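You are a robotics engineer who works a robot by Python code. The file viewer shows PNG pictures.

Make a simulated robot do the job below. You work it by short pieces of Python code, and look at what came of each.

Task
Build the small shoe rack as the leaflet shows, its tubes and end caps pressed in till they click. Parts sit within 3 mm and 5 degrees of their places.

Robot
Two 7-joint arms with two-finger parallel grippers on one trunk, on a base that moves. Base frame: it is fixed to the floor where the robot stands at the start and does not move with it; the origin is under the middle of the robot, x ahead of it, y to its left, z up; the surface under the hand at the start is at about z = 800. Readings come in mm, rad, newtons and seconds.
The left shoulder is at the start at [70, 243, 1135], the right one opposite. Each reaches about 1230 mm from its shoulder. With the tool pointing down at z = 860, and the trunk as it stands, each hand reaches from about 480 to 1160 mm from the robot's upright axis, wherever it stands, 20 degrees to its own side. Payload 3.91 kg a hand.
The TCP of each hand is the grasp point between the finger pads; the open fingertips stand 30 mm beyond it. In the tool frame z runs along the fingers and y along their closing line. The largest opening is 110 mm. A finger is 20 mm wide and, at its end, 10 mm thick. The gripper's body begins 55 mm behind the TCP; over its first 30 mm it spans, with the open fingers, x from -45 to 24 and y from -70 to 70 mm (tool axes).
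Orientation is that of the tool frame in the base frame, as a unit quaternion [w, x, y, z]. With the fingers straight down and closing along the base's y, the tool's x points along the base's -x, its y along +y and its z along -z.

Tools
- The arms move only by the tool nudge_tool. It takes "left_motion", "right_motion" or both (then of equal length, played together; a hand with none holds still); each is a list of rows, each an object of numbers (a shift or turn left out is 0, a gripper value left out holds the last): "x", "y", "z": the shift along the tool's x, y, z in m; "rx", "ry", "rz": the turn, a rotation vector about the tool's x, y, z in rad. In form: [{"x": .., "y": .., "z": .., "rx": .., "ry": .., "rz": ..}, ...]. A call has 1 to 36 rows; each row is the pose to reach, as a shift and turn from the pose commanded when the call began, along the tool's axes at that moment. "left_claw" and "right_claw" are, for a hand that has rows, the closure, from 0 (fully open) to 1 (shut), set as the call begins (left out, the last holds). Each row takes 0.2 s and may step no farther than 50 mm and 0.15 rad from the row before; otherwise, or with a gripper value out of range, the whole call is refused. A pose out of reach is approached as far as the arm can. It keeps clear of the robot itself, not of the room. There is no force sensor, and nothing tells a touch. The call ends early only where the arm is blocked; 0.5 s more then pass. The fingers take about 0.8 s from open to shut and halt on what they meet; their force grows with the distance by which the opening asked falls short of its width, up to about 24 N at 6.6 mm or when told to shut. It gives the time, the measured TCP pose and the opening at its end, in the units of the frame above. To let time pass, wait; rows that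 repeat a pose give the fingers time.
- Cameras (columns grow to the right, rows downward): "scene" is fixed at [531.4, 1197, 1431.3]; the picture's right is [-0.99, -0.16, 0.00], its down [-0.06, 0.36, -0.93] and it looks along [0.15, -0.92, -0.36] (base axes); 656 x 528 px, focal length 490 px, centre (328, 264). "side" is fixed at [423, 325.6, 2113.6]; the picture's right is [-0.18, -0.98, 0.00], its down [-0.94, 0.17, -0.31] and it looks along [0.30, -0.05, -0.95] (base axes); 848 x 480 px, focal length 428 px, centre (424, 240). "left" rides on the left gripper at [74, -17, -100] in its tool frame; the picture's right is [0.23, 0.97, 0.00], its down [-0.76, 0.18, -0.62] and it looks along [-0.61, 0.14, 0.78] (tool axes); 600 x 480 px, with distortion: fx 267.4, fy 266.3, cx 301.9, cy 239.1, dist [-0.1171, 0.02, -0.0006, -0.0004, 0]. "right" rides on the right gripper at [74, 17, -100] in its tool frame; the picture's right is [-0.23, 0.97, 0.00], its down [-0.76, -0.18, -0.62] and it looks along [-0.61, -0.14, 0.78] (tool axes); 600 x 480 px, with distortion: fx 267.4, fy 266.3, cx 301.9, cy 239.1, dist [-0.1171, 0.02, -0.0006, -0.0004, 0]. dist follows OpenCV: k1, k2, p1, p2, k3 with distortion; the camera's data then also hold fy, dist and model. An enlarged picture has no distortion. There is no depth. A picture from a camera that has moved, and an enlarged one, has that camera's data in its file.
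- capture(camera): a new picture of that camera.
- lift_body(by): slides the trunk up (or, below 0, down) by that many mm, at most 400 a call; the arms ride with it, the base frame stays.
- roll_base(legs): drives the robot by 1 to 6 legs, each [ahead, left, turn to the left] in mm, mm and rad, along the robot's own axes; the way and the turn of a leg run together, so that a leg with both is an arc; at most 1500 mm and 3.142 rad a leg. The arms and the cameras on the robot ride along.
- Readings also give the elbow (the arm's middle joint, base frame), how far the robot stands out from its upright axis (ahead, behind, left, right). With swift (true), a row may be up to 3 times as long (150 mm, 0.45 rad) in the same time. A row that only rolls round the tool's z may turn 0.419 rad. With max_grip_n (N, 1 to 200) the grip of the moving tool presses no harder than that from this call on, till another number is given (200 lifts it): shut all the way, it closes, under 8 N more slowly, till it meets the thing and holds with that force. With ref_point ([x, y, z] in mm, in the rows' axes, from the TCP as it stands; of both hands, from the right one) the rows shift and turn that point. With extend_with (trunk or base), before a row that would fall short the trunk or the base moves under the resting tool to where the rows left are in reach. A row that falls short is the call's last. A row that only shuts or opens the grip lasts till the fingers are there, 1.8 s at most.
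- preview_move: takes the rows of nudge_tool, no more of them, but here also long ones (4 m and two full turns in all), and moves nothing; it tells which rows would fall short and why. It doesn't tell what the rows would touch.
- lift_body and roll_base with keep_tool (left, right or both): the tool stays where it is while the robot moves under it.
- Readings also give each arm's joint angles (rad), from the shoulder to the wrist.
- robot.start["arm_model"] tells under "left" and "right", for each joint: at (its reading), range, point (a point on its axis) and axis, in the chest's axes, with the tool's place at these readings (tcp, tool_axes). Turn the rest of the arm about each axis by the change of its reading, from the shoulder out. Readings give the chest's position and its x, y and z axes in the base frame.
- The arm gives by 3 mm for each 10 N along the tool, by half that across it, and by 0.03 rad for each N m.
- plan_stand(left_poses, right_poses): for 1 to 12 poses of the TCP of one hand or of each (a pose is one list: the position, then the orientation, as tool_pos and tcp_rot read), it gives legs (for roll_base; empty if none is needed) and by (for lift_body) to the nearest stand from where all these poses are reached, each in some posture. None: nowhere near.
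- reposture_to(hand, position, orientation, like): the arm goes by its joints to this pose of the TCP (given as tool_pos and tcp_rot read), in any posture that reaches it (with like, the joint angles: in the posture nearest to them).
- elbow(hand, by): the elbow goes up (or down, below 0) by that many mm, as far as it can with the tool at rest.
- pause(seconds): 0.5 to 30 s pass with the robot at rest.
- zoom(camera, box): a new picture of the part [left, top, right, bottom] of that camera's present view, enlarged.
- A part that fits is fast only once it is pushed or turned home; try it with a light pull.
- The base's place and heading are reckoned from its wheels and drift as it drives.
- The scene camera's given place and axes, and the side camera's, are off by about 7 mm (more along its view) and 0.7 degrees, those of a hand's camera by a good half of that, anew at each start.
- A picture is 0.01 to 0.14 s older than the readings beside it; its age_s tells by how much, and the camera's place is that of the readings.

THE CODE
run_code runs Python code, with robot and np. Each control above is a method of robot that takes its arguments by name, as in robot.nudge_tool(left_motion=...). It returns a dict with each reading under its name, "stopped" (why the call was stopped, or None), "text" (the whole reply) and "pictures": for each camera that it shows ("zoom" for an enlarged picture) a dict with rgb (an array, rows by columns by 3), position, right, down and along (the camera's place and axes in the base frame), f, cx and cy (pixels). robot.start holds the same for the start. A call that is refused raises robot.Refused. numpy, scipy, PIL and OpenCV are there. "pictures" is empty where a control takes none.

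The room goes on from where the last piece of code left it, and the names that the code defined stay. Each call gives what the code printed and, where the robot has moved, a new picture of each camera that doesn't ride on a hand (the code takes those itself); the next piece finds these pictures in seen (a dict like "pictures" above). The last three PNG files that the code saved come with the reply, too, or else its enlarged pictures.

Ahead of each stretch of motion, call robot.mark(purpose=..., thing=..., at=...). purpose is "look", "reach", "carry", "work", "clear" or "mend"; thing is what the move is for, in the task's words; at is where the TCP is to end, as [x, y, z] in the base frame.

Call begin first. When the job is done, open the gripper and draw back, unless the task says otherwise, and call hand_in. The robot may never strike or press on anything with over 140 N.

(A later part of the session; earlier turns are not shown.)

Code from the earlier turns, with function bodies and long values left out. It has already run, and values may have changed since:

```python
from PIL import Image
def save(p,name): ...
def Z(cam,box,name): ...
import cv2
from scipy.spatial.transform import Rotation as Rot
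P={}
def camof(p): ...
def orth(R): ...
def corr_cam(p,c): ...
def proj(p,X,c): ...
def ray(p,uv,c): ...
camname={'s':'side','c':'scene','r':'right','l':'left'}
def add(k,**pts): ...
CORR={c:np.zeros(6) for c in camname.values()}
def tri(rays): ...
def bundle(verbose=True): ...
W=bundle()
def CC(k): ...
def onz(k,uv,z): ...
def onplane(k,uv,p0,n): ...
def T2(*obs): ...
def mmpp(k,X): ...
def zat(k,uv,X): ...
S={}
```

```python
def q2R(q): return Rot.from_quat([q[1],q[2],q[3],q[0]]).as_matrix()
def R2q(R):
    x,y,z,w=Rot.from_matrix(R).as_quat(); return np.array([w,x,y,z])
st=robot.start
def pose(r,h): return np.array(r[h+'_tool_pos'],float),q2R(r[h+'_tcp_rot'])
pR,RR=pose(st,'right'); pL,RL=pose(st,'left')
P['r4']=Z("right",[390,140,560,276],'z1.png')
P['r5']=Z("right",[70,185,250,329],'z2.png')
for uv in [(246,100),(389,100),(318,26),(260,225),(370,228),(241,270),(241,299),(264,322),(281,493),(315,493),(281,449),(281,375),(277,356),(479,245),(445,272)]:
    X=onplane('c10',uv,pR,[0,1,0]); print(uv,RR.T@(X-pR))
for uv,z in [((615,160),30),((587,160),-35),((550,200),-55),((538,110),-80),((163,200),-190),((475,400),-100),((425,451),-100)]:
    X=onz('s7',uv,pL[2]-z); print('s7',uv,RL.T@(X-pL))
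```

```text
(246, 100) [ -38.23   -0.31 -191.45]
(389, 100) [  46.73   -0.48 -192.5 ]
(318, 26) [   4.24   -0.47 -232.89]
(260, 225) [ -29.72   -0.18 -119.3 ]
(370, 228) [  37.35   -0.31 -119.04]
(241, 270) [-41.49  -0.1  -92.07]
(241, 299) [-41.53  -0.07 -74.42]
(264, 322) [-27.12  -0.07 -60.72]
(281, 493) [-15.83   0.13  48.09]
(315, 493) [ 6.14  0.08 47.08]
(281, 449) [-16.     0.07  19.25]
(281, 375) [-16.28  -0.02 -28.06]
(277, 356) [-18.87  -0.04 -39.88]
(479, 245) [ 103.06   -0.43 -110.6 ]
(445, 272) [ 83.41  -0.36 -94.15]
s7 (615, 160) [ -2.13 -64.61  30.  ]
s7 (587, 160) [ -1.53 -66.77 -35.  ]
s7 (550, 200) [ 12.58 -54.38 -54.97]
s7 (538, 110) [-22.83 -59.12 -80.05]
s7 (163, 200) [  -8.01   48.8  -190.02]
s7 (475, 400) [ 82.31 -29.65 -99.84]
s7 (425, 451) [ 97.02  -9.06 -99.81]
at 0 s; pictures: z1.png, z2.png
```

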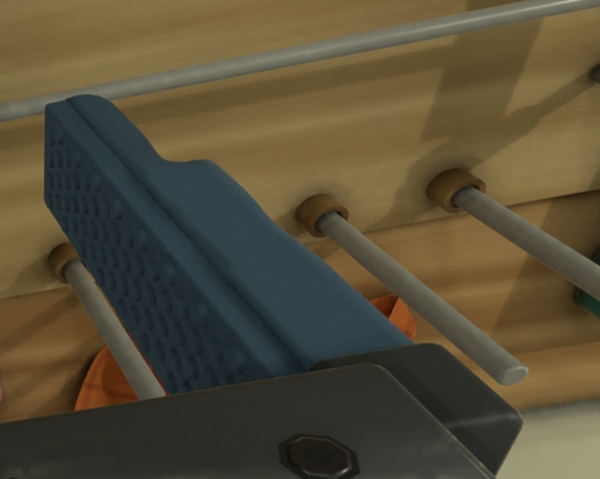

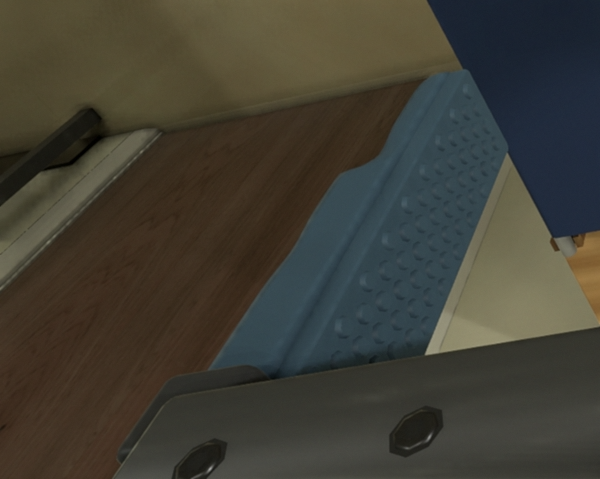

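```python
for k,uvs in [('r4',[(46,105),(75,96),(108,100),(166,161),(208,160),(290,238),(415,345),(440,345),(522,418),(245,385),(295,375)]),('r5',[(468,70),(432,74),(380,156),(342,174),(297,245),(212,370),(175,377),(118,455),(330,368)])]:
    for uv in uvs:
        X=onplane(k,uv,pR+RR@[10,0,0],RR[:,0]); print(k,uv,RR.T@(X-pR))
for k,uv,y in [('r4',(45,203),55),('r4',(46,105),55),('r5',(508,152),-55),('r5',(468,70),-55)]:
    X=onplane(k,uv,pR+RR@[0,y,0],RR[:,1]); print(k,uv,RR.T@(X-pR))
def frame(zdir,xdir):
    z=np.array(zdir,float); z/=np.linalg.norm(z); x=np.array(xdir,float); x-=z*(x@z); x/=np.linalg.norm(x)
    return np.stack([x,np.cross(z,x),z],1)
def relrow(p0,R0,p,R):
    d=R0.T@(np.array(p,float)-p0)/1000; rv=Rot.from_matrix(R0.T@R).as_rotvec()
    return dict(x=float(d[0]),y=float(d[1]),z=float(d[2]),rx=float(rv[0]),ry=float(rv[1]),rz=float(rv[2]))
for sx in (1,-1):
    R1=frame([0,1,0],[sx,0,0]); R2=frame([np.cos(.4),0,-np.sin(.4)],[0,-sx,0])
    rows=[relrow(pR,RR,[736,-180,1000],Rot.from_rotvec(0.6*Rot.from_matrix(R1@RR.T).as_rotvec()).as_matrix()@RR),relrow(pR,RR,[736,-180,861],R1),relrow(pR,RR,[736,-95,861],R1),relrow(pR,RR,[736,-95,960],R1),relrow(pR,RR,[650,380,960],R2),relrow(pR,RR,[650,380,880],R2)]
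    try:
        r=robot.preview_move(right_motion=rows); print(sx,r['text']); print(r.keys())
    except Exception as e: print(e)
```

```text
r4 (46, 105) [10.   59.18 32.56]
r4 (75, 96) [10.   64.56 33.64]
r4 (108, 100) [10.   68.69 29.32]
r4 (166, 161) [10.   68.49  5.34]
r4 (208, 160) [10.   73.51  3.25]
r4 (290, 238) [ 10.    73.34 -18.82]
r4 (415, 345) [ 10.    74.19 -40.44]
r4 (440, 345) [ 10.    76.16 -41.01]
r4 (522, 418) [ 10.    76.15 -51.68]
r4 (245, 385) [ 10.    56.9  -42.17]
r4 (295, 375) [ 10.   61.9 -41.9]
r5 (468, 70) [ 10.   -55.47  32.34]
r5 (432, 74) [ 10.   -63.92  34.04]
r5 (380, 156) [ 10.   -64.25   6.38]
r5 (342, 174) [ 10.   -70.11   2.98]
r5 (297, 245) [ 10.   -69.71 -14.94]
r5 (212, 370) [ 10.   -70.14 -38.63]
r5 (175, 377) [ 10.   -75.63 -38.79]
r5 (118, 455) [ 10.   -75.98 -50.18]
r5 (330, 368) [ 10.   -51.46 -41.66]
r4 (45, 203) [-1.55 55.   18.83]
r4 (46, 105) [16.54 55.   18.89]
r5 (508, 152) [ -9.36 -55.    30.1 ]
r5 (468, 70) [ 10.42 -55.    31.47]
1 every row is in reach
dict_keys(['stopped', 'text', 'every row is in reach', 'pictures'])
-1 right hand would fall short: row 5, 6 (row 5: joint 5 at its end (1 is at the shoulder); short by 224.0 mm and 0.803 rad; another posture of the arm reaches the last pose; with extend_with the robot looks for a place from which the rows are in reach)
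dict_keys(['stopped', 'text', 'right hand would fall short', 'pictures'])
at 0 s; pictures: scene, side
```

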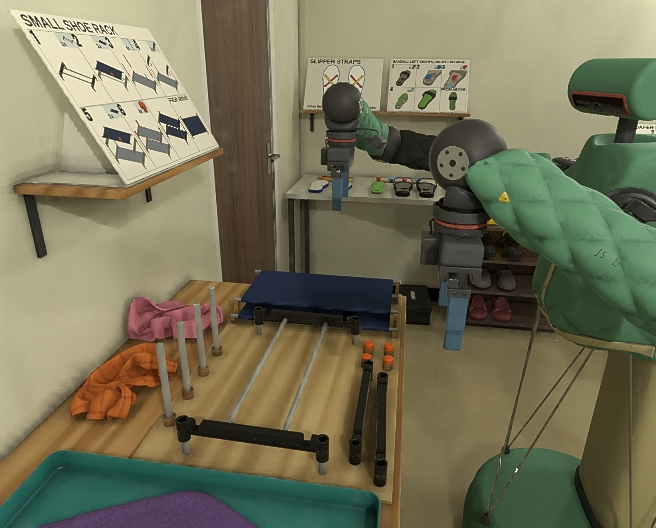

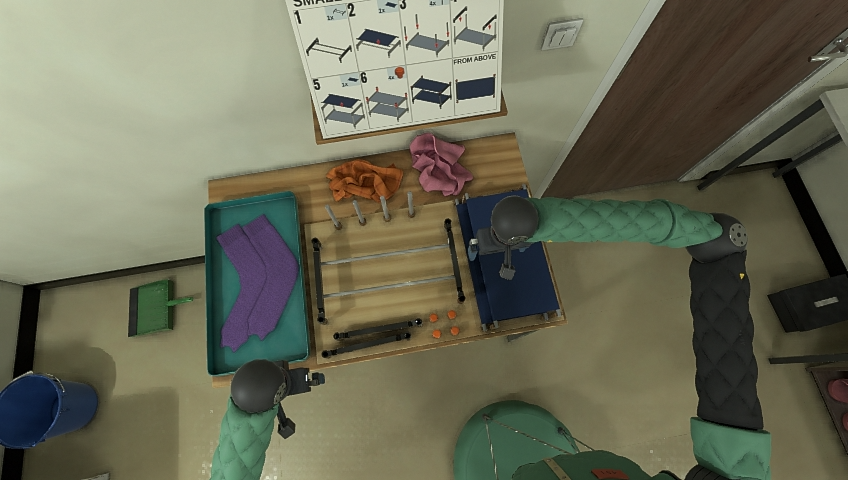

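```python
AM=robot.start['arm_model']
def FK(h,q,r=None):
    r=r or st
    m=AM[h]; C=np.array(r['chest axes'],float).T; c0=np.array(r['chest position'],float)
    T=np.eye(4); pts=[];axs=[]
    for i in range(7):
        a=np.array(m['axis'][i]);a/=np.linalg.norm(a);p=np.array(m['point'][i])
        pts.append(T[:3,:3]@p+T[:3,3]);axs.append(T[:3,:3]@a)
        R=Rot.from_rotvec(a*(q[i]-m['at'][i])).as_matrix();M=np.eye(4);M[:3,:3]=R;M[:3,3]=p-R@p;T=T@M
    p=T[:3,:3]@np.array(m['tcp'])+T[:3,3];R=T[:3,:3]@orth(np.array(m['tool_axes']).T)
    return C@p+c0,C@R,np.array(pts)@C.T+c0,np.array(axs)@C.T
p,R,pts,axs=FK('right',st['right_joint angles']);print(p,R,pts)
def IKstep(h,q,pt,Rt,r=None,it=30,k=0.02):
    q=np.array(q,float);rg=np.array(AM[h]['range']);mid=rg.mean(1);hw=(rg[:,1]-rg[:,0])/2
    for _ in range(it):
        p,R,pts,axs=FK(h,q,r)
        e=np.r_[(pt-p)/300,Rot.from_matrix(Rt@R.T).as_rotvec()]
        J=np.vstack([np.cross(axs,p-pts).T/300,axs.T])
        Jp=J.T@np.linalg.inv(J@J.T+1e-3*np.eye(6))
        dq=Jp@e+(np.eye(7)-np.linalg.pinv(J)@J)@(-k*((q-mid)/hw)**5)
        q=np.clip(q+np.clip(dq,-.2,.2),rg[:,0],rg[:,1])
    p,R,pts,axs=FK(h,q,r)
    return q,np.linalg.norm(p-pt),pts[3]
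def slerp(R0,R1,t): return Rot.from_rotvec(t*Rot.from_matrix(R1@R0.T).as_rotvec()).as_matrix()@R0
def simpath(h,q,wps,r=None):
    p0,R0,_,_=FK(h,q,r)
    for p1,R1 in wps:
        p1=np.array(p1,float)
        n=int(max(np.linalg.norm(p1-p0)/25,np.linalg.norm(Rot.from_matrix(R1@R0.T).as_rotvec())/.08))+1
        em=0
        for t in np.linspace(0,1,n+1)[1:]:
            q,e,el=IKstep(h,q,p0+(p1-p0)*t,slerp(R0,R1,t),r,it=8);em=max(em,e)
        print(p1,'q',q,'err',round(em,1),'elbow',el.round()); p0,R0=p1,R1
    return q
for sx in (1,-1):
    print(sx)
    R1=frame([0,1,0],[sx,0,0]); 
    def Rp(a): return frame([np.cos(a),0,-np.sin(a)],[0,-sx,0])
    simpath('right',st['right_joint angles'],[([736,-180,1000],slerp(RR,R1,.6)),([736,-180,861],R1),([736,-95,861],R1),([736,-95,960],R1),([650,380,980],Rp(.26)),([650,380,920],Rp(.26)),([650,380,872],Rp(.6)),([600,380,910],Rp(.6))])
```

```text
[ 663.52   97.22 1171.46] [[-1.    0.    0.01]
 [ 0.    1.    0.  ]
 [-0.01  0.   -1.  ]] [[  68.9  -156.   1135.05]
 [  69.   -242.6  1135.03]
 [ 222.26 -292.28 1153.56]
 [ 589.63 -374.26 1208.65]
 [ 637.55 -226.77 1261.89]
 [ 662.43   96.82 1361.48]
 [ 662.69   96.93 1306.47]]
1
[ 736. -180. 1000.] q [ 1.53  0.81 -1.64  1.54 -0.38  1.6  -0.91] err 0.0 elbow [ 469. -608. 1116.]
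[ 736. -180.  861.] q [ 1.2   1.   -1.6   1.73  0.02  0.84 -0.41] err 0.0 elbow [ 372. -676. 1017.]
[736. -95. 861.] q [ 1.19  0.89 -1.58  1.76  0.01  0.71 -0.39] err 0.0 elbow [ 410. -640.  997.]
[736. -95. 960.] q [ 1.31  0.93 -1.56  1.84 -0.01  0.67 -0.25] err 0.0 elbow [ 409. -655. 1044.]
[650. 380. 980.] q [ 1.1  -0.2  -1.41  1.69 -0.25 -1.85 -0.23] err 0.0 elbow [538. -99. 904.]
[650. 380. 920.] q [ 1.03 -0.18 -1.45  1.66 -0.31 -1.8  -0.19] err 0.0 elbow [ 521. -107.  868.]
[650. 380. 872.] q [ 0.92 -0.21 -1.32  1.63 -0.1  -1.81 -0.27] err 0.0 elbow [491. -97. 827.]
[600. 380. 910.] q [ 0.93 -0.23 -1.33  1.72 -0.1  -1.93 -0.27] err 0.0 elbow [490. -83. 833.]
-1
[ 736. -180. 1000.] q [ 1.14  0.97 -1.05  1.88 -1.1   1.1  -2.4 ] err 0.0 elbow [ 379. -670. 1011.]
[ 736. -180.  861.] q [ 0.55  0.79 -0.65  1.73 -0.72  1.01 -2.97] err 0.0 elbow [ 300. -611.  811.]
[736. -95. 861.] q [ 0.54  0.65 -0.63  1.76 -0.91  0.96 -2.85] err 0.0 elbow [ 322. -551.  768.]
[736. -95. 960.] q [ 0.6   0.64 -0.55  1.84 -0.97  0.97 -2.65] err 0.0 elbow [ 348. -550.  786.]
[650. 380. 980.] q [ 1.72 -0.25 -1.88  1.69 -2.66  1.77  0.44] err 94.3 elbow [ 580.  -75. 1202.]
[650. 380. 920.] q [ 1.72 -0.3  -2.    1.66 -2.64  1.72  0.56] err 0.0 elbow [ 573.  -52. 1197.]
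[650. 380. 872.] q [ 1.68 -0.26 -1.96  1.63 -2.4   1.55  0.49] err 0.0 elbow [ 581.  -71. 1179.]
[600. 380. 910.] q [ 1.75 -0.28 -1.92  1.72 -2.33  1.62  0.54] err 0.0 elbow [ 574.  -62. 1213.]
at 0 s; pictures: none, as the robot has not moved
```

```python
def shifted(dx,dy,dz=0):
    r=dict(st); r['chest position']=np.array(st['chest position'])+[dx+11,dy+5,dz-5]; return r
def down(yaw): return frame([0,0,-1],[-np.cos(yaw),-np.sin(yaw),0])
sx=1;R1=frame([0,1,0],[sx,0,0])
def Rp(a): return frame([np.cos(a),0,-np.sin(a)],[0,-1,0])
for d in [(0,220,0),(0,300,0),(-60,260,80)]:
    print(d); r=shifted(*d)
    simpath('right',st['right_joint angles'],[([736,-180,1000],slerp(RR,R1,.7)),([736,-180,861],R1),([736,-95,861],R1),([736,-95,960],R1),([650,380,980],Rp(.26)),([650,380,920],Rp(.26)),([650,380,872],Rp(.6)),([600,380,910],Rp(.6))],r)
    simpath('left',st['left_joint angles'],[([931,513,970],down(0)),([931,274,970],down(0)),([861,170,1030],down(0)),([621,176,1030],down(0)),([540,210,860],down(0)),([560,450,860],down(np.pi/2)),([750,580,1030],down(0))],r)
```

```text
(0, 220, 0)
[ 736. -180. 1000.] q [ 1.55  1.07 -1.71  1.44 -0.24  1.78 -0.84] err 0.0 elbow [ 372. -474. 1118.]
[ 736. -180.  861.] q [ 1.27  1.2  -1.69  1.56  0.05  1.22 -0.43] err 0.0 elbow [ 298. -509. 1059.]
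[736. -95. 861.] q [ 1.24  1.15 -1.65  1.66  0.04  1.06 -0.42] err 0.0 elbow [ 321. -496. 1045.]
[736. -95. 960.] q [ 1.33  1.2  -1.59  1.74  0.01  1.03 -0.26] err 0.0 elbow [ 303. -508. 1075.]
[650. 380. 980.] q [ 1.02  0.19 -1.33  2.14 -0.24 -1.88 -0.32] err 0.0 elbow [544. -84. 858.]
[650. 380. 920.] q [ 0.94  0.21 -1.37  2.11 -0.33 -1.82 -0.29] err 0.0 elbow [518. -95. 820.]
[650. 380. 872.] q [ 0.83  0.17 -1.22  2.08 -0.08 -1.86 -0.37] err 0.0 elbow [486. -77. 775.]
[600. 380. 910.] q [ 0.83  0.14 -1.22  2.18 -0.09 -2.   -0.39] err 0.0 elbow [489. -56. 776.]
[931. 513. 970.] q [-1.12  2.56  0.84  1.37  2.06 -1.23  0.56] err 0.0 elbow [ 512.  740. 1313.]
[931. 274. 970.] q [-1.15  2.57  1.08  1.37  1.97 -1.28  0.87] err 182.2 elbow [ 518.  734. 1306.]
[ 861.  170. 1030.] q [-1.15  2.57  1.22  1.5   1.94 -1.36  1.09] err 206.2 elbow [ 517.  733. 1311.]
[ 621.  176. 1030.] q [-1.15  2.57  1.31  2.02  1.87 -1.34  1.5 ] err 187.6 elbow [ 516.  732. 1314.]
[540. 210. 860.] q [-1.15  2.57  1.04  2.23  1.6  -1.07  1.72] err 89.7 elbow [ 518.  735. 1305.]
[560. 450. 860.] q [-0.94  2.36  0.63  2.32  1.61 -0.95  2.88] err 78.2 elbow [ 420.  833. 1340.]
[ 750.  580. 1030.] q [-0.81  2.27  0.72  1.85  1.97 -1.26  0.71] err 0.0 elbow [ 365.  867. 1361.]
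(0, 300, 0)
[ 736. -180. 1000.] q [ 1.57  1.1  -1.75  1.33 -0.25  1.92 -0.89] err 0.0 elbow [ 357. -404. 1123.]
[ 736. -180.  861.] q [ 1.29  1.23 -1.72  1.44  0.05  1.37 -0.43] err 0.0 elbow [ 284. -436. 1066.]
[736. -95. 861.] q [ 1.26  1.2  -1.67  1.57  0.04  1.21 -0.42] err 0.0 elbow [ 298. -428. 1056.]
[736. -95. 960.] q [ 1.34  1.26 -1.6   1.65  0.01  1.18 -0.26] err 0.0 elbow [ 276. -441. 1083.]
[650. 380. 980.] q [ 0.96  0.33 -1.25  2.26 -0.24 -1.83 -0.37] err 0.0 elbow [514. -81. 839.]
[650. 380. 920.] q [ 0.87  0.35 -1.29  2.23 -0.33 -1.76 -0.34] err 0.0 elbow [484. -92. 803.]
[650. 380. 872.] q [ 0.78  0.31 -1.16  2.19 -0.05 -1.83 -0.41] err 0.0 elbow [460. -73. 768.]
[600. 380. 910.] q [ 0.79  0.28 -1.16  2.3  -0.06 -1.97 -0.42] err 0.0 elbow [467. -54. 768.]
[931. 513. 970.] q [-1.15  2.57  0.95  1.38  2.01 -1.26  0.68] err 45.9 elbow [ 518.  817. 1302.]
[931. 274. 970.] q [-1.15  2.57  1.12  1.36  1.96 -1.28  0.96] err 254.6 elbow [ 517.  814. 1307.]
[ 861.  170. 1030.] q [-1.15  2.57  1.25  1.48  1.93 -1.36  1.17] err 286.2 elbow [ 517.  812. 1312.]
[ 621.  176. 1030.] q [-1.15  2.57  1.34  1.96  1.88 -1.33  1.58] err 268.7 elbow [ 516.  812. 1315.]
[540. 210. 860.] q [-1.15  2.57  1.11  2.17  1.62 -1.09  1.81] err 167.4 elbow [ 517.  814. 1307.]
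[560. 450. 860.] q [-1.04  2.49  0.78  2.29  1.61 -0.97  3.  ] err 155.7 elbow [ 478.  856. 1331.]
[ 750.  580. 1030.] q [-0.88  2.35  0.82  1.87  1.97 -1.25  0.84] err 0.0 elbow [ 405.  912. 1365.]
(-60, 260, 80)
[ 736. -180. 1000.] q [ 1.46  0.94 -1.74  1.15 -0.28  1.91 -0.99] err 0.0 elbow [ 365. -394. 1167.]
[ 736. -180.  861.] q [ 1.19  1.05 -1.69  1.25  0.06  1.38 -0.49] err 0.0 elbow [ 297. -429. 1094.]
[736. -95. 861.] q [ 1.16  1.02 -1.64  1.37  0.04  1.23 -0.48] err 0.0 elbow [ 308. -419. 1083.]
[736. -95. 960.] q [ 1.25  1.09 -1.59  1.48  0.01  1.18 -0.34] err 0.0 elbow [ 288. -440. 1120.]
[650. 380. 980.] q [ 0.7   0.22 -1.1   2.06 -0.44 -1.58 -0.51] err 0.0 elbow [379. -63. 813.]
[650. 380. 920.] q [ 0.63  0.24 -1.13  2.01 -0.51 -1.5  -0.46] err 0.0 elbow [349. -73. 790.]
[650. 380. 872.] q [ 0.59  0.19 -1.02  1.97 -0.23 -1.61 -0.56] err 0.0 elbow [333. -47. 773.]
[600. 380. 910.] q [ 0.57  0.17 -1.03  2.09 -0.26 -1.73 -0.6 ] err 0.0 elbow [327. -38. 767.]
[931. 513. 970.] q [-1.15  2.57  0.83  1.19  2.1  -1.15  0.52] err 132.4 elbow [ 458.  779. 1378.]
[931. 274. 970.] q [-1.15  2.57  1.    1.24  2.01 -1.17  0.83] err 303.7 elbow [ 458.  776. 1383.]
[ 861.  170. 1030.] q [-1.15  2.57  1.13  1.39  1.95 -1.25  1.05] err 309.9 elbow [ 457.  774. 1388.]
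[ 621.  176. 1030.] q [-1.15  2.57  1.19  1.9   1.82 -1.22  1.46] err 289.7 elbow [ 457.  773. 1390.]
[540. 210. 860.] q [-1.15  2.57  0.96  2.08  1.55 -0.97  1.69] err 182.2 elbow [ 458.  776. 1382.]
[560. 450. 860.] q [-1.13  2.51  0.67  2.14  1.56 -0.86  2.91] err 171.2 elbow [ 438.  810. 1376.]
[ 750.  580. 1030.] q [-1.    2.39  0.76  1.72  1.95 -1.15  0.72] err 0.0 elbow [ 381.  858. 1412.]
at 0 s; pictures: none, as the robot has not moved
```

```python
def Ryp(yaw,pitch,sx=1):
    # tool pointing at heading yaw, pitched down, fingers closing vertically
    return frame([np.cos(yaw)*np.cos(pitch),np.sin(yaw)*np.cos(pitch),-np.sin(pitch)],[sx*np.sin(yaw),-sx*np.cos(yaw),0])
r0=shifted(0,0,0)
q1=simpath('right',st['right_joint angles'],[([736,-180,1000],slerp(RR,R1,.7)),([736,-180,861],R1),([736,-95,861],R1)],r0)
for dx,dz in [(0,0),(0,100),(0,200),(-80,100)]:
    print(dx,dz); r=shifted(dx,0,dz)
    simpath('right',q1,[([736,-95,961],R1),([690,100,1000],Ryp(.8,0.1)),([650,380,980],Rp(.26)),([650,380,920],Rp(.26)),([650,380,872],Rp(.6)),([600,380,910],Rp(.6)),([650,380,1020],Rp(.0)),([600,380,1020],Rp(.0))],r)
print(robot.plan_stand(right_poses=[list(np.r_[[736,-95,861],R2q(R1)]),list(np.r_[[650,380,872],R2q(Rp(.6))]),list(np.r_[[600,380,1020],R2q(Rp(0))])],left_poses=[list(np.r_[[931,513,970],R2q(down(0))]),list(np.r_[[540,210,860],R2q(down(0))])]))
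```

```text
[ 736. -180. 1000.] q [ 1.49  0.89 -1.62  1.61 -0.25  1.45 -0.71] err 0.0 elbow [ 450. -633. 1097.]
[ 736. -180.  861.] q [ 1.2   1.02 -1.6   1.76  0.02  0.83 -0.41] err 0.0 elbow [ 374. -679. 1016.]
[736. -95. 861.] q [ 1.19  0.91 -1.58  1.79  0.01  0.7  -0.39] err 0.0 elbow [ 413. -643.  995.]
0 0
[736. -95. 961.] q [ 1.31  0.95 -1.56  1.87 -0.01  0.66 -0.24] err 0.0 elbow [ 411. -657. 1041.]
[ 690.  100. 1000.] q [ 1.22  0.64 -1.44  2.22 -0.02 -0.77 -0.25] err 0.0 elbow [ 509. -532.  979.]
[650. 380. 980.] q [ 1.12 -0.19 -1.43  1.72 -0.23 -1.88 -0.21] err 0.0 elbow [554. -98. 907.]
[650. 380. 920.] q [ 1.05 -0.18 -1.47  1.69 -0.29 -1.83 -0.18] err 0.0 elbow [ 537. -106.  871.]
[650. 380. 872.] q [ 0.94 -0.2  -1.34  1.66 -0.08 -1.84 -0.25] err 0.0 elbow [506. -96. 826.]
[600. 380. 910.] q [ 0.94 -0.23 -1.34  1.75 -0.08 -1.96 -0.26] err 0.0 elbow [505. -81. 832.]
[ 650.  380. 1020.] q [ 1.13 -0.19 -1.46  1.73 -0.47 -1.83 -0.26] err 0.0 elbow [556. -99. 911.]
[ 600.  380. 1020.] q [ 1.07 -0.22 -1.46  1.79 -0.55 -1.89 -0.32] err 0.0 elbow [539. -85. 886.]
0 100
[736. -95. 961.] q [ 1.18  0.91 -1.57  1.79  0.    0.7  -0.39] err 0.0 elbow [ 413. -643. 1094.]
[ 690.  100. 1000.] q [ 0.84  0.6  -1.23  2.15 -0.09 -0.66 -0.5 ] err 0.0 elbow [ 437. -513.  929.]
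[650. 380. 980.] q [ 0.7  -0.23 -1.26  1.66 -0.65 -1.64 -0.44] err 0.0 elbow [424. -82. 841.]
[650. 380. 920.] q [ 0.65 -0.2  -1.29  1.61 -0.69 -1.58 -0.37] err 0.0 elbow [404. -94. 820.]
[650. 380. 872.] q [ 0.57 -0.25 -1.17  1.58 -0.46 -1.64 -0.47] err 0.0 elbow [372. -73. 804.]
[600. 380. 910.] q [ 0.55 -0.26 -1.2   1.69 -0.49 -1.75 -0.5 ] err 0.0 elbow [362. -64. 801.]
[ 650.  380. 1020.] q [ 0.73 -0.21 -1.3   1.67 -0.86 -1.57 -0.41] err 0.0 elbow [434. -89. 847.]
[ 600.  380. 1020.] q [ 0.67 -0.22 -1.33  1.73 -0.92 -1.61 -0.45] err 0.0 elbow [409. -82. 828.]
0 200
[736. -95. 961.] q [ 1.05  0.86 -1.56  1.67 -0.01  0.76 -0.5 ] err 0.0 elbow [ 412. -622. 1140.]
[ 690.  100. 1000.] q [ 0.55  0.53 -1.06  2.05 -0.12 -0.51 -0.72] err 0.0 elbow [ 350. -482.  928.]
[650. 380. 980.] q [ 0.38 -0.28 -1.09  1.57 -0.95 -1.34 -0.51] err 0.0 elbow [283. -55. 862.]
[650. 380. 920.] q [ 0.37 -0.25 -1.13  1.5  -0.96 -1.31 -0.4 ] err 0.0 elbow [282. -71. 855.]
[650. 380. 872.] q [ 0.36 -0.29 -1.05  1.47 -0.67 -1.4  -0.52] err 0.0 elbow [275. -54. 859.]
[600. 380. 910.] q [ 0.33 -0.28 -1.1   1.59 -0.69 -1.51 -0.55] err 0.0 elbow [262. -57. 853.]
[ 650.  380. 1020.] q [ 0.53 -0.21 -1.24  1.57 -1.05 -1.39 -0.34] err 0.0 elbow [353. -90. 885.]
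[ 600.  380. 1020.] q [ 0.48 -0.21 -1.29  1.64 -1.09 -1.44 -0.37] err 0.0 elbow [328. -91. 871.]
-80 100
[736. -95. 961.] q [ 1.21  0.81 -1.56  1.58 -0.01  0.8  -0.34] err 0.0 elbow [ 373. -605. 1091.]
[ 690.  100. 1000.] q [ 0.97  0.58 -1.28  1.99 -0.06 -0.55 -0.43] err 0.0 elbow [ 393. -506.  971.]
[650. 380. 980.] q [ 0.85 -0.2  -1.27  1.54 -0.5  -1.58 -0.34] err 0.0 elbow [399. -97. 891.]
[650. 380. 920.] q [ 0.8  -0.18 -1.31  1.49 -0.54 -1.52 -0.28] err 0.0 elbow [ 382. -103.  870.]
[650. 380. 872.] q [ 0.74 -0.22 -1.2   1.45 -0.29 -1.56 -0.38] err 0.0 elbow [362. -87. 856.]
[600. 380. 910.] q [ 0.73 -0.22 -1.22  1.57 -0.3  -1.69 -0.4 ] err 0.0 elbow [358. -85. 853.]
[ 650.  380. 1020.] q [ 0.9  -0.18 -1.34  1.54 -0.69 -1.54 -0.27] err 0.0 elbow [ 416. -106.  909.]
[ 600.  380. 1020.] q [ 0.85 -0.18 -1.36  1.62 -0.74 -1.6  -0.32] err 0.0 elbow [ 399. -103.  889.]
{'stopped': None, 'text': 'legs: [[75.0, 0.0, 0.0]]\nby: 0.0', 'legs': [[75.0, 0.0, 0.0]], 'by': 0.0, 'pictures': {}}
at 0 s; pictures: scene, side
```

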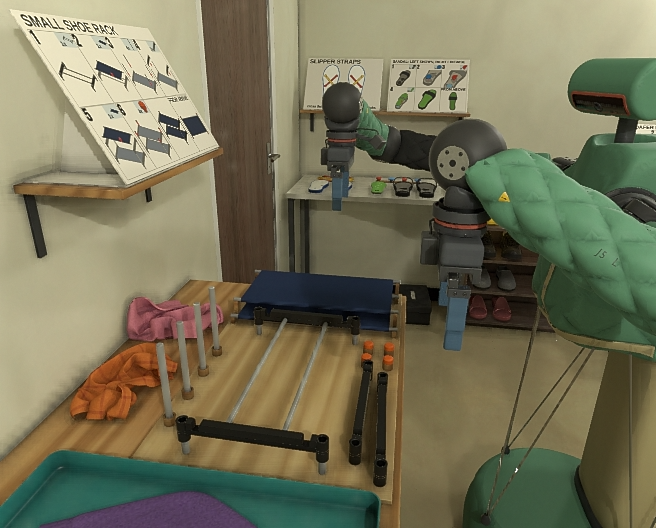

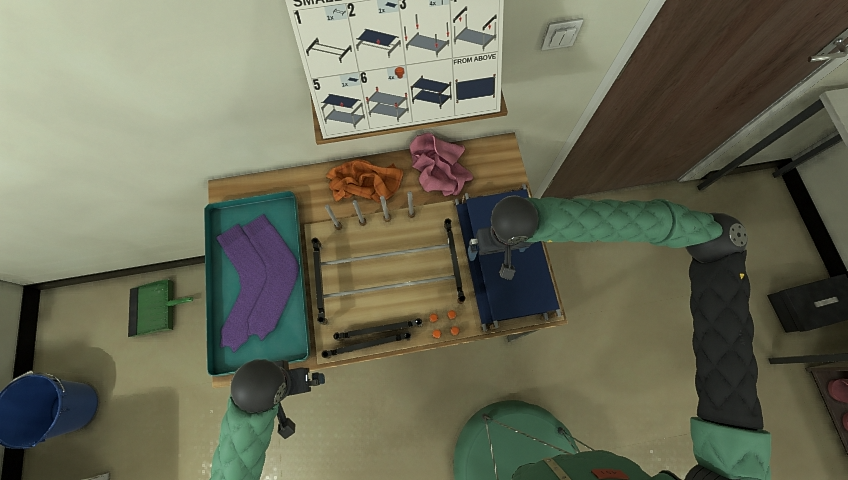

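```python
CMD={'right':(pR.copy(),down(0)),'left':(pL.copy(),down(0))}
LAST=dict(st)
def ang(R0,R1): return np.linalg.norm(Rot.from_matrix(R1@R0.T).as_rotvec())
def plan(h,wps,v=42,w=0.135,blend=0.35,n=None,start=None,acc=3):
    p0,R0=start or CMD[h]
    K=[(p0,R0)]+[(np.array(p,float),R) for p,R in wps]
    L=[max(np.linalg.norm(K[i+1][0]-K[i][0])/v,ang(K[i][1],K[i+1][1])/w,1e-6) for i in range(len(K)-1)]
    def seg(i,t): return K[i][0]+(K[i+1][0]-K[i][0])*t,slerp(K[i][1],K[i+1][1],t)
    def mix(a,b,t): return a[0]+(b[0]-a[0])*t,slerp(a[1],b[1],t)
    bl=[0]+[min(L[i]*blend,L[i+1]*blend) for i in range(len(L)-1)]+[0]
    D=[]
    for i in range(len(L)):
        t0,t1=bl[i]/L[i],1-bl[i+1]/L[i]
        D+=[seg(i,t) for t in np.linspace(t0,t1,30)]
        if i<len(L)-1 and bl[i+1]>0:
            a,b,c=seg(i,t1),K[i+1],seg(i+1,bl[i+1]/L[i+1])
            D+=[mix(mix(a,b,t),mix(b,c,t),t) for t in np.linspace(0,1,16)[1:-1]]
    s=np.r_[0,np.cumsum([max(np.linalg.norm(D[i+1][0]-D[i][0])/v,ang(D[i][1],D[i+1][1])/w,1e-9) for i in range(len(D)-1)])]
    def prof(n): 
        k=np.arange(1,n+1); return np.minimum(1,np.minimum(k/acc,(n+1-k)/acc))
    if n is None:
        n=1
        while prof(n).sum()<s[-1]: n+=1
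    u=np.cumsum(prof(n)); u=u/u[-1]*s[-1]
    out=[]
    for x in u:
        i=min(max(np.searchsorted(s,x)-1,0),len(D)-2); out.append(mix(D[i],D[i+1],min(1,(x-s[i])/(s[i+1]-s[i]))))
    out[-1]=K[-1]
    return out
def rowsof(h,poses): return [relrow(*CMD[h],p,R) for p,R in poses]
def report(r,hs=('left','right')):
    for h in hs:
        p,R=pose(r,h); print(h,'tcp',p,'meas-cmd',p-CMD[h][0],'rot(deg)',np.degrees(Rot.from_matrix(R@CMD[h][1].T).as_rotvec()),'open',r[h+'_opening'],'\n   q',np.array(r[h+'_joint angles']),'elbow',r[h+'_elbow'])
    print('t',r['time'],'stopped',r['stopped'],'chest',r['chest position'])
def run(right=None,left=None,ro=None,lo=None,**kw):
    global LAST
    a={}
    n=max(len(x) for x in (right,left) if x is not None)
    for h,ps,o in (('right',right,ro),('left',left,lo)):
        if ps is not None:
            ps=list(ps)+[ps[-1]]*(n-len(ps)); a[h+'_motion']=rowsof(h,ps)
            if o is not None: a[h+'_claw']=float(np.clip(1-o/110,0,1))
    r=robot.nudge_tool(**a,**kw); LAST=r
    for h,ps in (('right',right),('left',left)):
        if ps is not None: CMD[h]=ps[-1]
    report(r,[h for h,ps in (('right',right),('left',left)) if ps is not None])
    if r['stopped']: print(r['text'])
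    return r
def prev(right=None,left=None):
    a={}
    if right is not None: a['right_motion']=rowsof('right',right)
    if left is not None: a['left_motion']=rowsof('left',left)
    print(robot.preview_move(**a)['text'])
print('table edge',onz('s4',(682,0),801),onz('s4',(709,103),801),onz('s5',(612,0),801),onz('s4',(808,470),801))
R1=Ryp(np.pi/2,0)
Rm=slerp(RR,R1,.72); print(Rm)
path=plan('right',[([730,-170,1010],Rm),([735.5,-185,868],slerp(Rm,R1,.97)),([735.5,-155,862],R1)])
print(len(path)); prev(right=path)
q=st['right_joint angles']
for p_,R_ in path[::3]+[path[-1]]:
    q,e,el=IKstep('right',q,p_,R_,r0); print(p_,q,el.round())
```

```text
table edge [ 988.04 -135.71  801.  ] [ 924.17 -134.62  801.  ] [ 687.2  -133.86  801.  ] [ 709.7  -132.42  801.  ]
[[ 0.64  0.54 -0.55]
 [ 0.55  0.18  0.82]
 [ 0.54 -0.82 -0.18]]
26
right hand would fall short: row 26 (row 26: joint 5, 7 at its end (1 is at the shoulder); short by 3.0 mm and 1.1 rad; another posture of the arm reaches the last pose; with extend_with the robot looks for a place from which the rows are in reach)
[ 675.59   97.15 1163.62] [ 1.77  0.34 -1.38  1.75 -1.3   1.79 -1.65] [ 591. -382. 1240.]
[ 684.31   54.33 1139.  ] [ 1.77  0.41 -1.46  1.71 -1.08  1.76 -1.49] [ 580. -420. 1233.]
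[ 694.12    6.16 1111.3 ] [ 1.73  0.5  -1.52  1.66 -0.86  1.73 -1.31] [ 566. -465. 1209.]
[ 703.93  -42.   1083.6 ] [ 1.67  0.6  -1.56  1.64 -0.66  1.68 -1.13] [ 545. -513. 1178.]
[ 713.74  -90.17 1055.9 ] [ 1.6   0.71 -1.58  1.62 -0.48  1.6  -0.95] [ 515. -561. 1143.]
[ 723.53 -138.22 1028.09] [ 1.52  0.82 -1.59  1.63 -0.33  1.49 -0.76] [ 475. -608. 1110.]
[ 730.49 -170.16  985.04] [ 1.43  0.92 -1.6   1.66 -0.2   1.31 -0.6 ] [ 434. -645. 1078.]
[ 733.46 -179.45  920.54] [ 1.31  0.98 -1.6   1.71 -0.09  1.07 -0.48] [ 398. -668. 1044.]
[ 735.5  -168.56  864.71] [ 1.2   1.01 -1.59  1.76  0.01  0.82 -0.4 ] [ 379. -675. 1014.]
[ 735.5 -155.   862. ] [ 1.18  0.99 -1.57  1.77  0.    0.79 -0.39] [ 383. -670. 1006.]
at 0 s; pictures: scene, side
```

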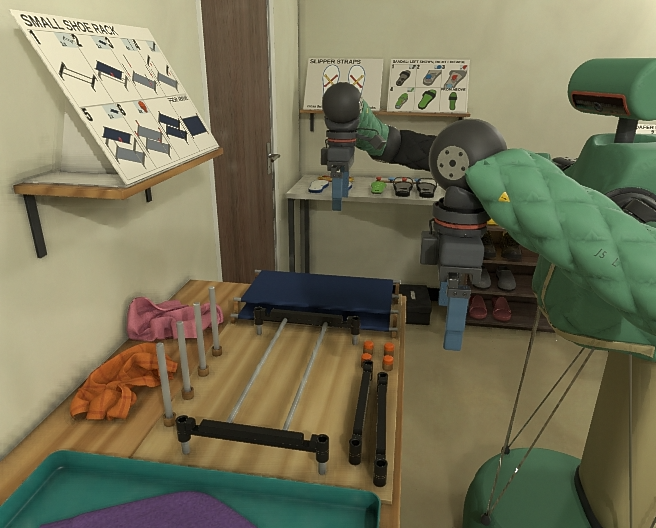

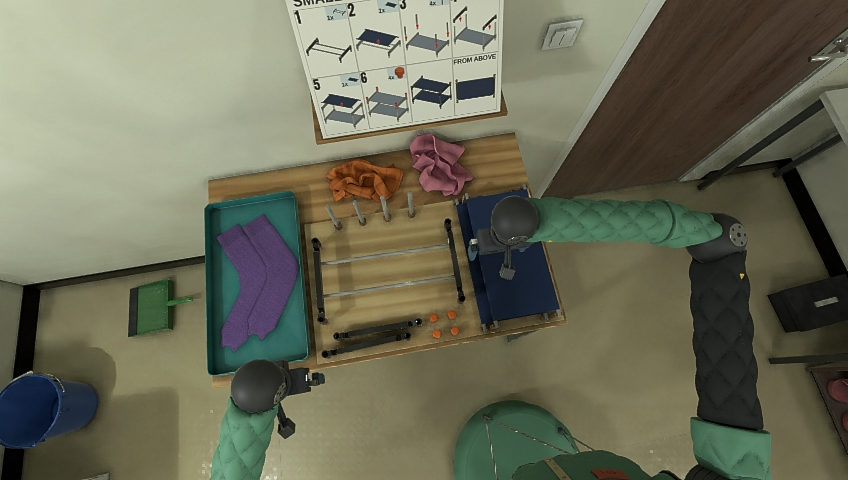

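```python
def rowsof(h,poses):
    rows=[];pv=np.zeros(3)
    for p,R in poses:
        r=relrow(*CMD[h],p,R); v=np.array([r['rx'],r['ry'],r['rz']]); a=np.linalg.norm(v)
        if a>2.5:
            v2=v/a*(a-2*np.pi)
            if np.linalg.norm(v2-pv)<np.linalg.norm(v-pv): v=v2
        r['rx'],r['ry'],r['rz']=map(float,v); pv=v; rows.append(r)
    return rows
Rpre=slerp(Rm,R1,.97)
path=plan('right',[([730,-170,1010],Rm),([735.5,-185,868],slerp(Rm,R1,.9)),([735.5,-157,862],Rpre)])
print(len(path),rowsof('right',path)[-2:]); prev(right=path)
```

```text
26 [{'x': -0.061, 'y': -0.27275801026244006, 'z': 0.30185899780090575, 'rx': 8.565382622311431e-05, 'ry': 2.1822004150409637, 'rz': 2.1822004150409637}, {'x': -0.061, 'y': -0.2595, 'z': 0.3047, 'rx': 4.106980415440471e-05, 'ry': 2.202798169850075, 'rz': 2.202798169850075}]
every row is in reach
at 0 s; pictures: scene, side
```

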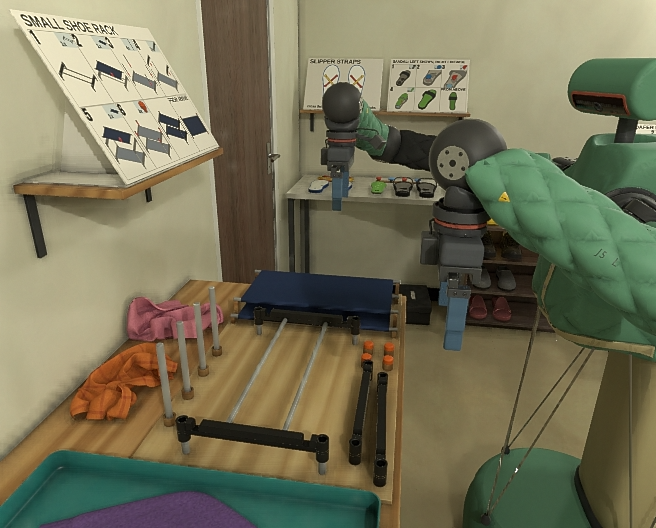

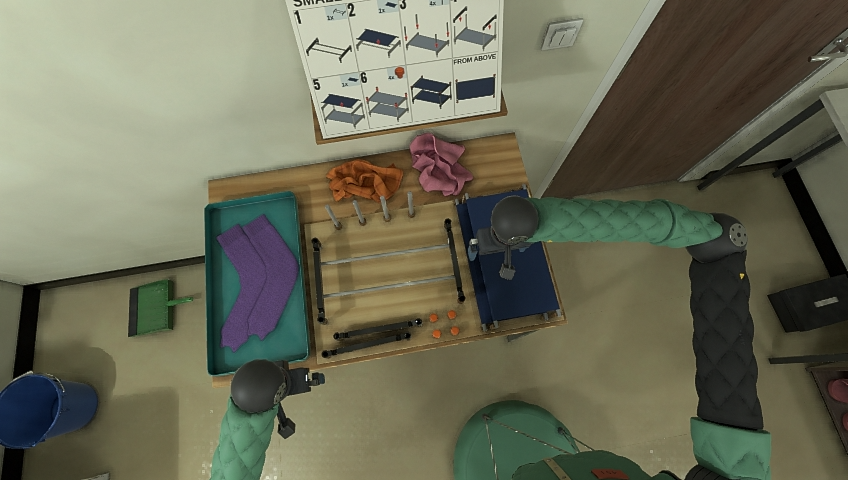

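```python
robot.mark(purpose="reach",thing="first shelf",at=[735.5,-157,862])
r=run(right=path,ro=26)
P['r6']=robot.capture(camera='right')['pictures']['right']; save(P['r6'],'z1.png')
```

```text
right tcp [ 732.2 -156.8  863.7] meas-cmd [-3.3  0.2  1.7] rot(deg) [-0.    0.01  0.15] open 25.6 
   q [ 1.19  0.98 -1.57  1.76 -0.01  0.81 -0.41] elbow [377.0, -671.8, 1011.3]
t 6.5 stopped None chest [6.9, 1.4, 1136.2]
at 6 s; pictures: scene, side, z1.png
```

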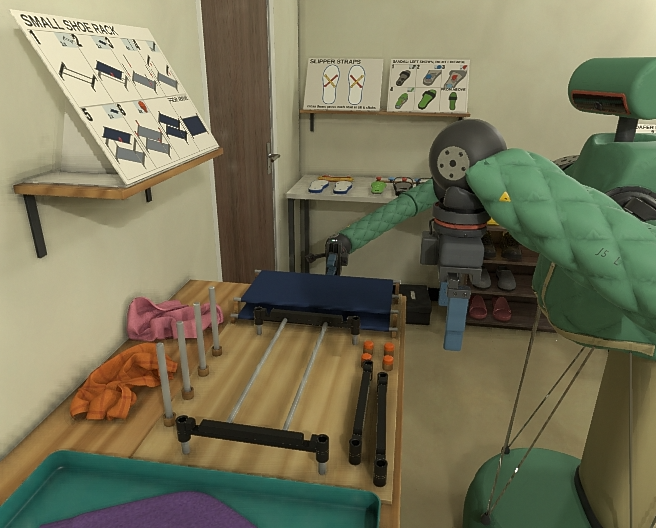

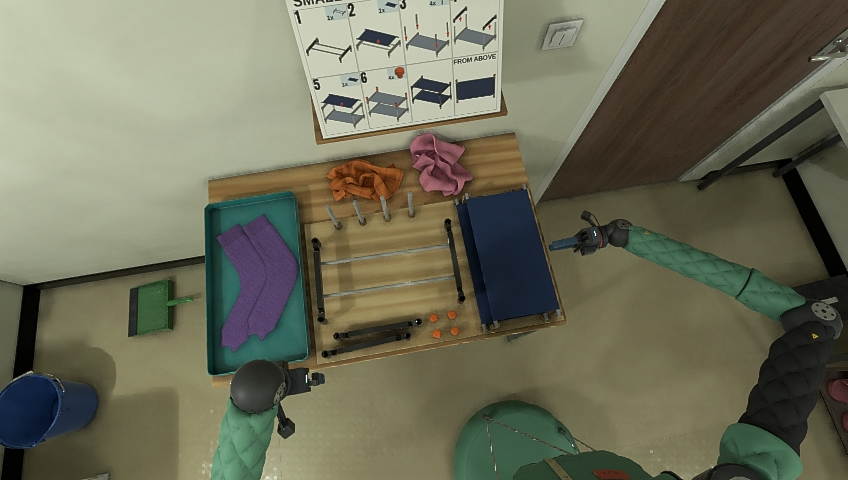

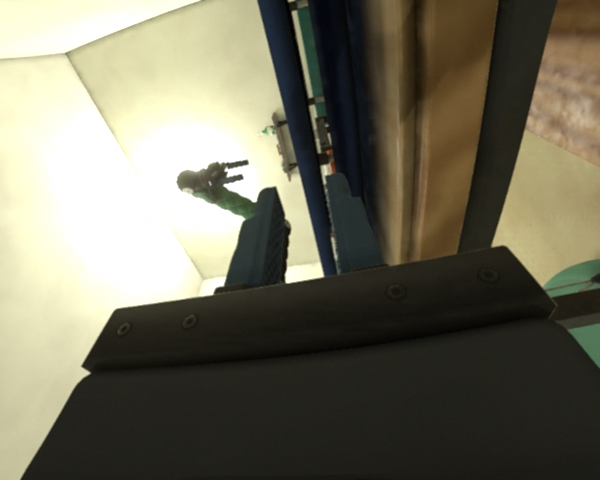

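```python
print(LAST['text'])
def gam(p,name,g=0.55):
    Image.fromarray((255*(p['rgb']/255.)**g).astype(np.uint8)).save(name)
P['r7']=Z("right",[220,0,400,144],'z1.png'); gam(P['r7'],'z1.png')
P['r8']=Z("right",[220,150,400,294],'z2.png'); gam(P['r8'],'z2.png')
P['c11']=Z("scene",[290,220,380,292],'z3.png'); gam(P['c11'],'z3.png',.7)
```

```text
time: 6.5
left_tool_pos: [459.6, 605.4, 1143.5]
left_tcp_rot: [-0.001, 0.0, 1.0, -0.001]
left_opening: 109.9
left_joint angles: [-1.007, 1.438, 1.499, 2.145, 1.785, -2.014, 0.492]
left_elbow: [41.6, 782.7, 1115.2]
right_tool_pos: [732.2, -156.8, 863.7]
right_tcp_rot: [0.707, -0.707, -0.014, 0.001]
right_opening: 25.6
right_joint angles: [1.187, 0.983, -1.574, 1.758, -0.007, 0.815, -0.405]
right_elbow: [377.0, -671.8, 1011.3]
right joints allow a turn about the tool's z of: [4.014, -3.491]
trunk travel left (down, up): [-580.0, 360.0]
robot x, y, heading: [1.4, 3.4, -0.003]
stands out: [836.0, 270.0, 865.0, 754.0]
chest position: [6.9, 1.4, 1136.2]
chest axes: [[1.0, 0.0, -0.0064], [0.0, 1.0, -0.0015], [0.0064, 0.0015, 1.0]]
at 6 s; pictures: z1.png, z2.png, z3.png
```

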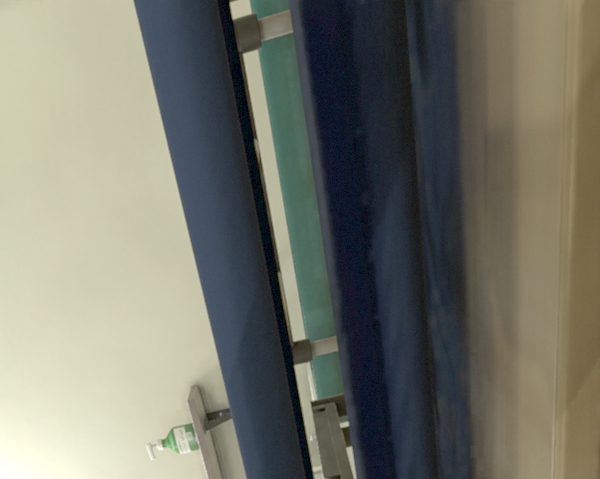

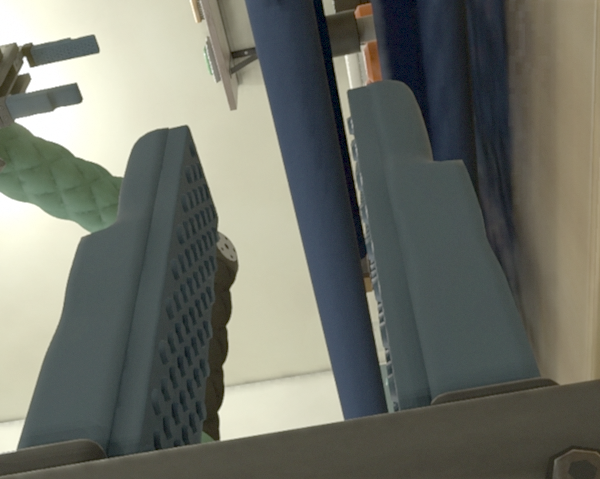

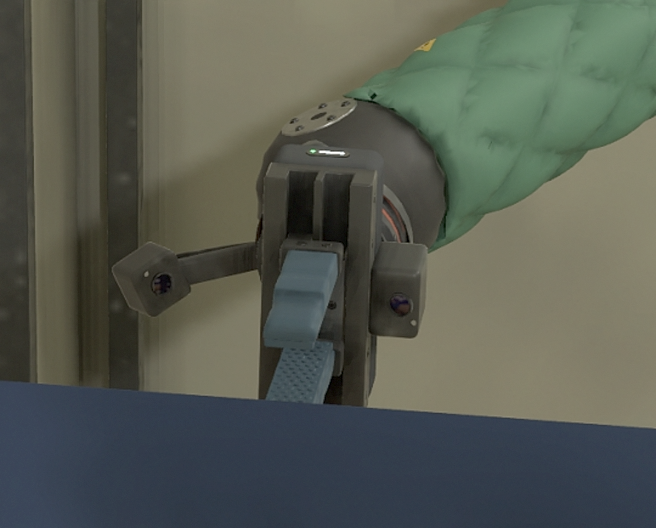

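```python
def finger_lines(r,h):
    p,R=pose(r,h); o=r[h+'_opening']/2; L=[]
    for s in (1,-1):
        c=[np.array([x,s*(o+y),30.]) for x,y in [(-10,0),(10,0),(10,10),(-10,10),(-10,0)]]
        L.append([p+R@v for v in c])
        for x in (-10,10): L.append([p+R@np.array([x,s*o,z]) for z in (30,-35)])
    return L
def circle(c,r,n=(0,0,1)):
    n=np.array(n,float);n/=np.linalg.norm(n);a=np.cross(n,[1,0,0] if abs(n[0])<.9 else [0,1,0]);a/=np.linalg.norm(a);b=np.cross(n,a)
    return [np.array(c)+r*(a*np.cos(t)+b*np.sin(t)) for t in np.linspace(0,2*np.pi,33)]
def cyl(k,a,b,r):
    a=np.array(a,float);b=np.array(b,float);pos,_=corr_cam(P[k],CC(k));d=b-a;d/=np.linalg.norm(d)
    n=np.cross(d,a-pos);n/=np.linalg.norm(n)
    return [[a+s*r*n+(b-a)*t for t in np.linspace(0,1,20)] for s in(1,-1)]+[circle(a,r,d),circle(b,r,d)]
def draw(k,lines,name,g=0.7,col=(255,0,0),sc=1):
    im=(255*(P[k]['rgb']/255.)**g).astype(np.uint8).copy()
    if sc!=1: im=cv2.resize(im,None,fx=sc,fy=sc,interpolation=cv2.INTER_CUBIC)
    pos,R=corr_cam(P[k],CC(k))
    for l in lines:
        l=np.array(l,float); l=l[(l-pos)@R[2]>20]
        if len(l)<2: continue
        uv=(proj(P[k],l,CC(k)))*sc+(sc-1)/2
        if np.abs(uv).max()>1e5: continue
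        cv2.polylines(im,[np.round(uv*16).astype(np.int32)],False,col,1,cv2.LINE_AA,4)
    Image.fromarray(im).save(name)
SH={k:v[0] for k,v in S.items()}; SH['DFR']=np.array([949.3,-66.7,829.9])
FL=finger_lines(LAST,'right')
draw('r8',FL+cyl('r8',SH['UNR'],SH['UFR'],6)+cyl('r8',SH['DNR'],SH['DFR'],6),'z1.png')
draw('c11',FL,'z2.png')
P['s8']=Z("side",[510,205,620,268],'z3.png')
draw('s8',FL+cyl('s8',SH['UNR'],SH['UFR'],6),'z3.png')
```

```text
at 6 s; pictures: z1.png, z2.png, z3.png
```

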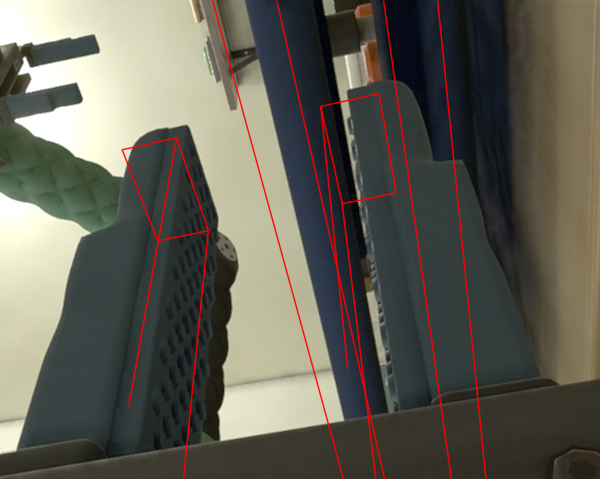

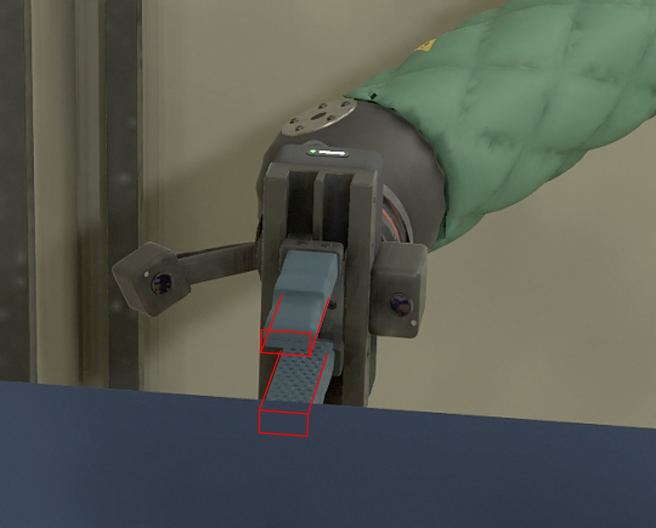

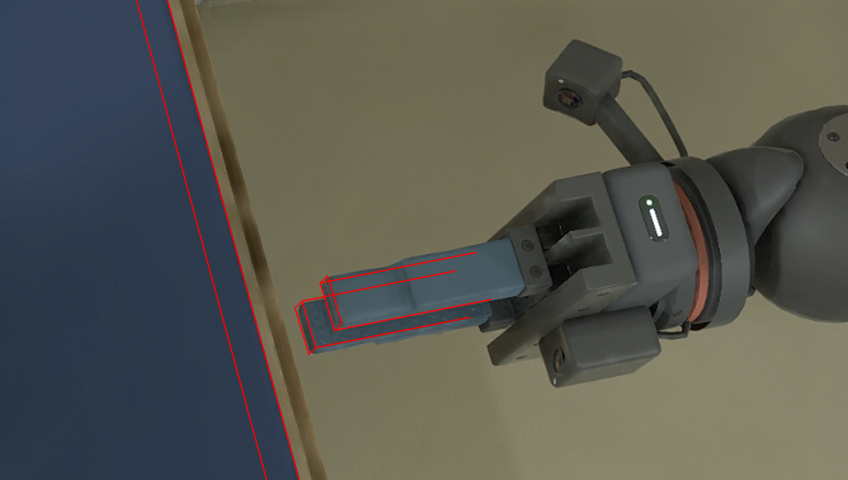

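```python
RD={}
for k in P: RD[k]=st
for k in ['r6','r7','r8','c11','s8']: RD[k]=LAST
def Z(cam,box,name=None,key=None,g=None):
    z=robot.zoom(camera=cam,box=[int(round(b)) for b in box]); p=z['pictures']['zoom']
    if name:
        if g: gam(p,name,g)
        else: save(p,name)
    if key: P[key]=p; RD[key]=LAST
    return p
add('s5',UNL=(283,374),UNR=(661,307),DNL=(214,394),DNR=(583,328))
add('c5',UNL=(358,345),UNR=(373,99),DNL=(349,486),DNR=(363,220))
add('r3',UNR=(91,135),DNR=(188,122))
add('s4',UFL=(313,84),UFR=(656,27),DFL=(254,117),DFR=(590,61))
add('c6',UFL=(155,317),UFR=(326,92),DFL=(129,449))
Z("left",[130,140,250,236],'z1.png','l2',.7); Z("left",[350,180,470,276],'z2.png','l3',.7)
Z("scene",[430,310,480,355],'z3.png','c12',.7)
draw('l2',finger_lines(LAST,'left'),'z1.png');draw('l3',finger_lines(LAST,'left'),'z2.png');draw('c12',finger_lines(LAST,'left'),'z3.png')
```

```text
at 6 s; pictures: z1.png, z2.png, z3.png
```

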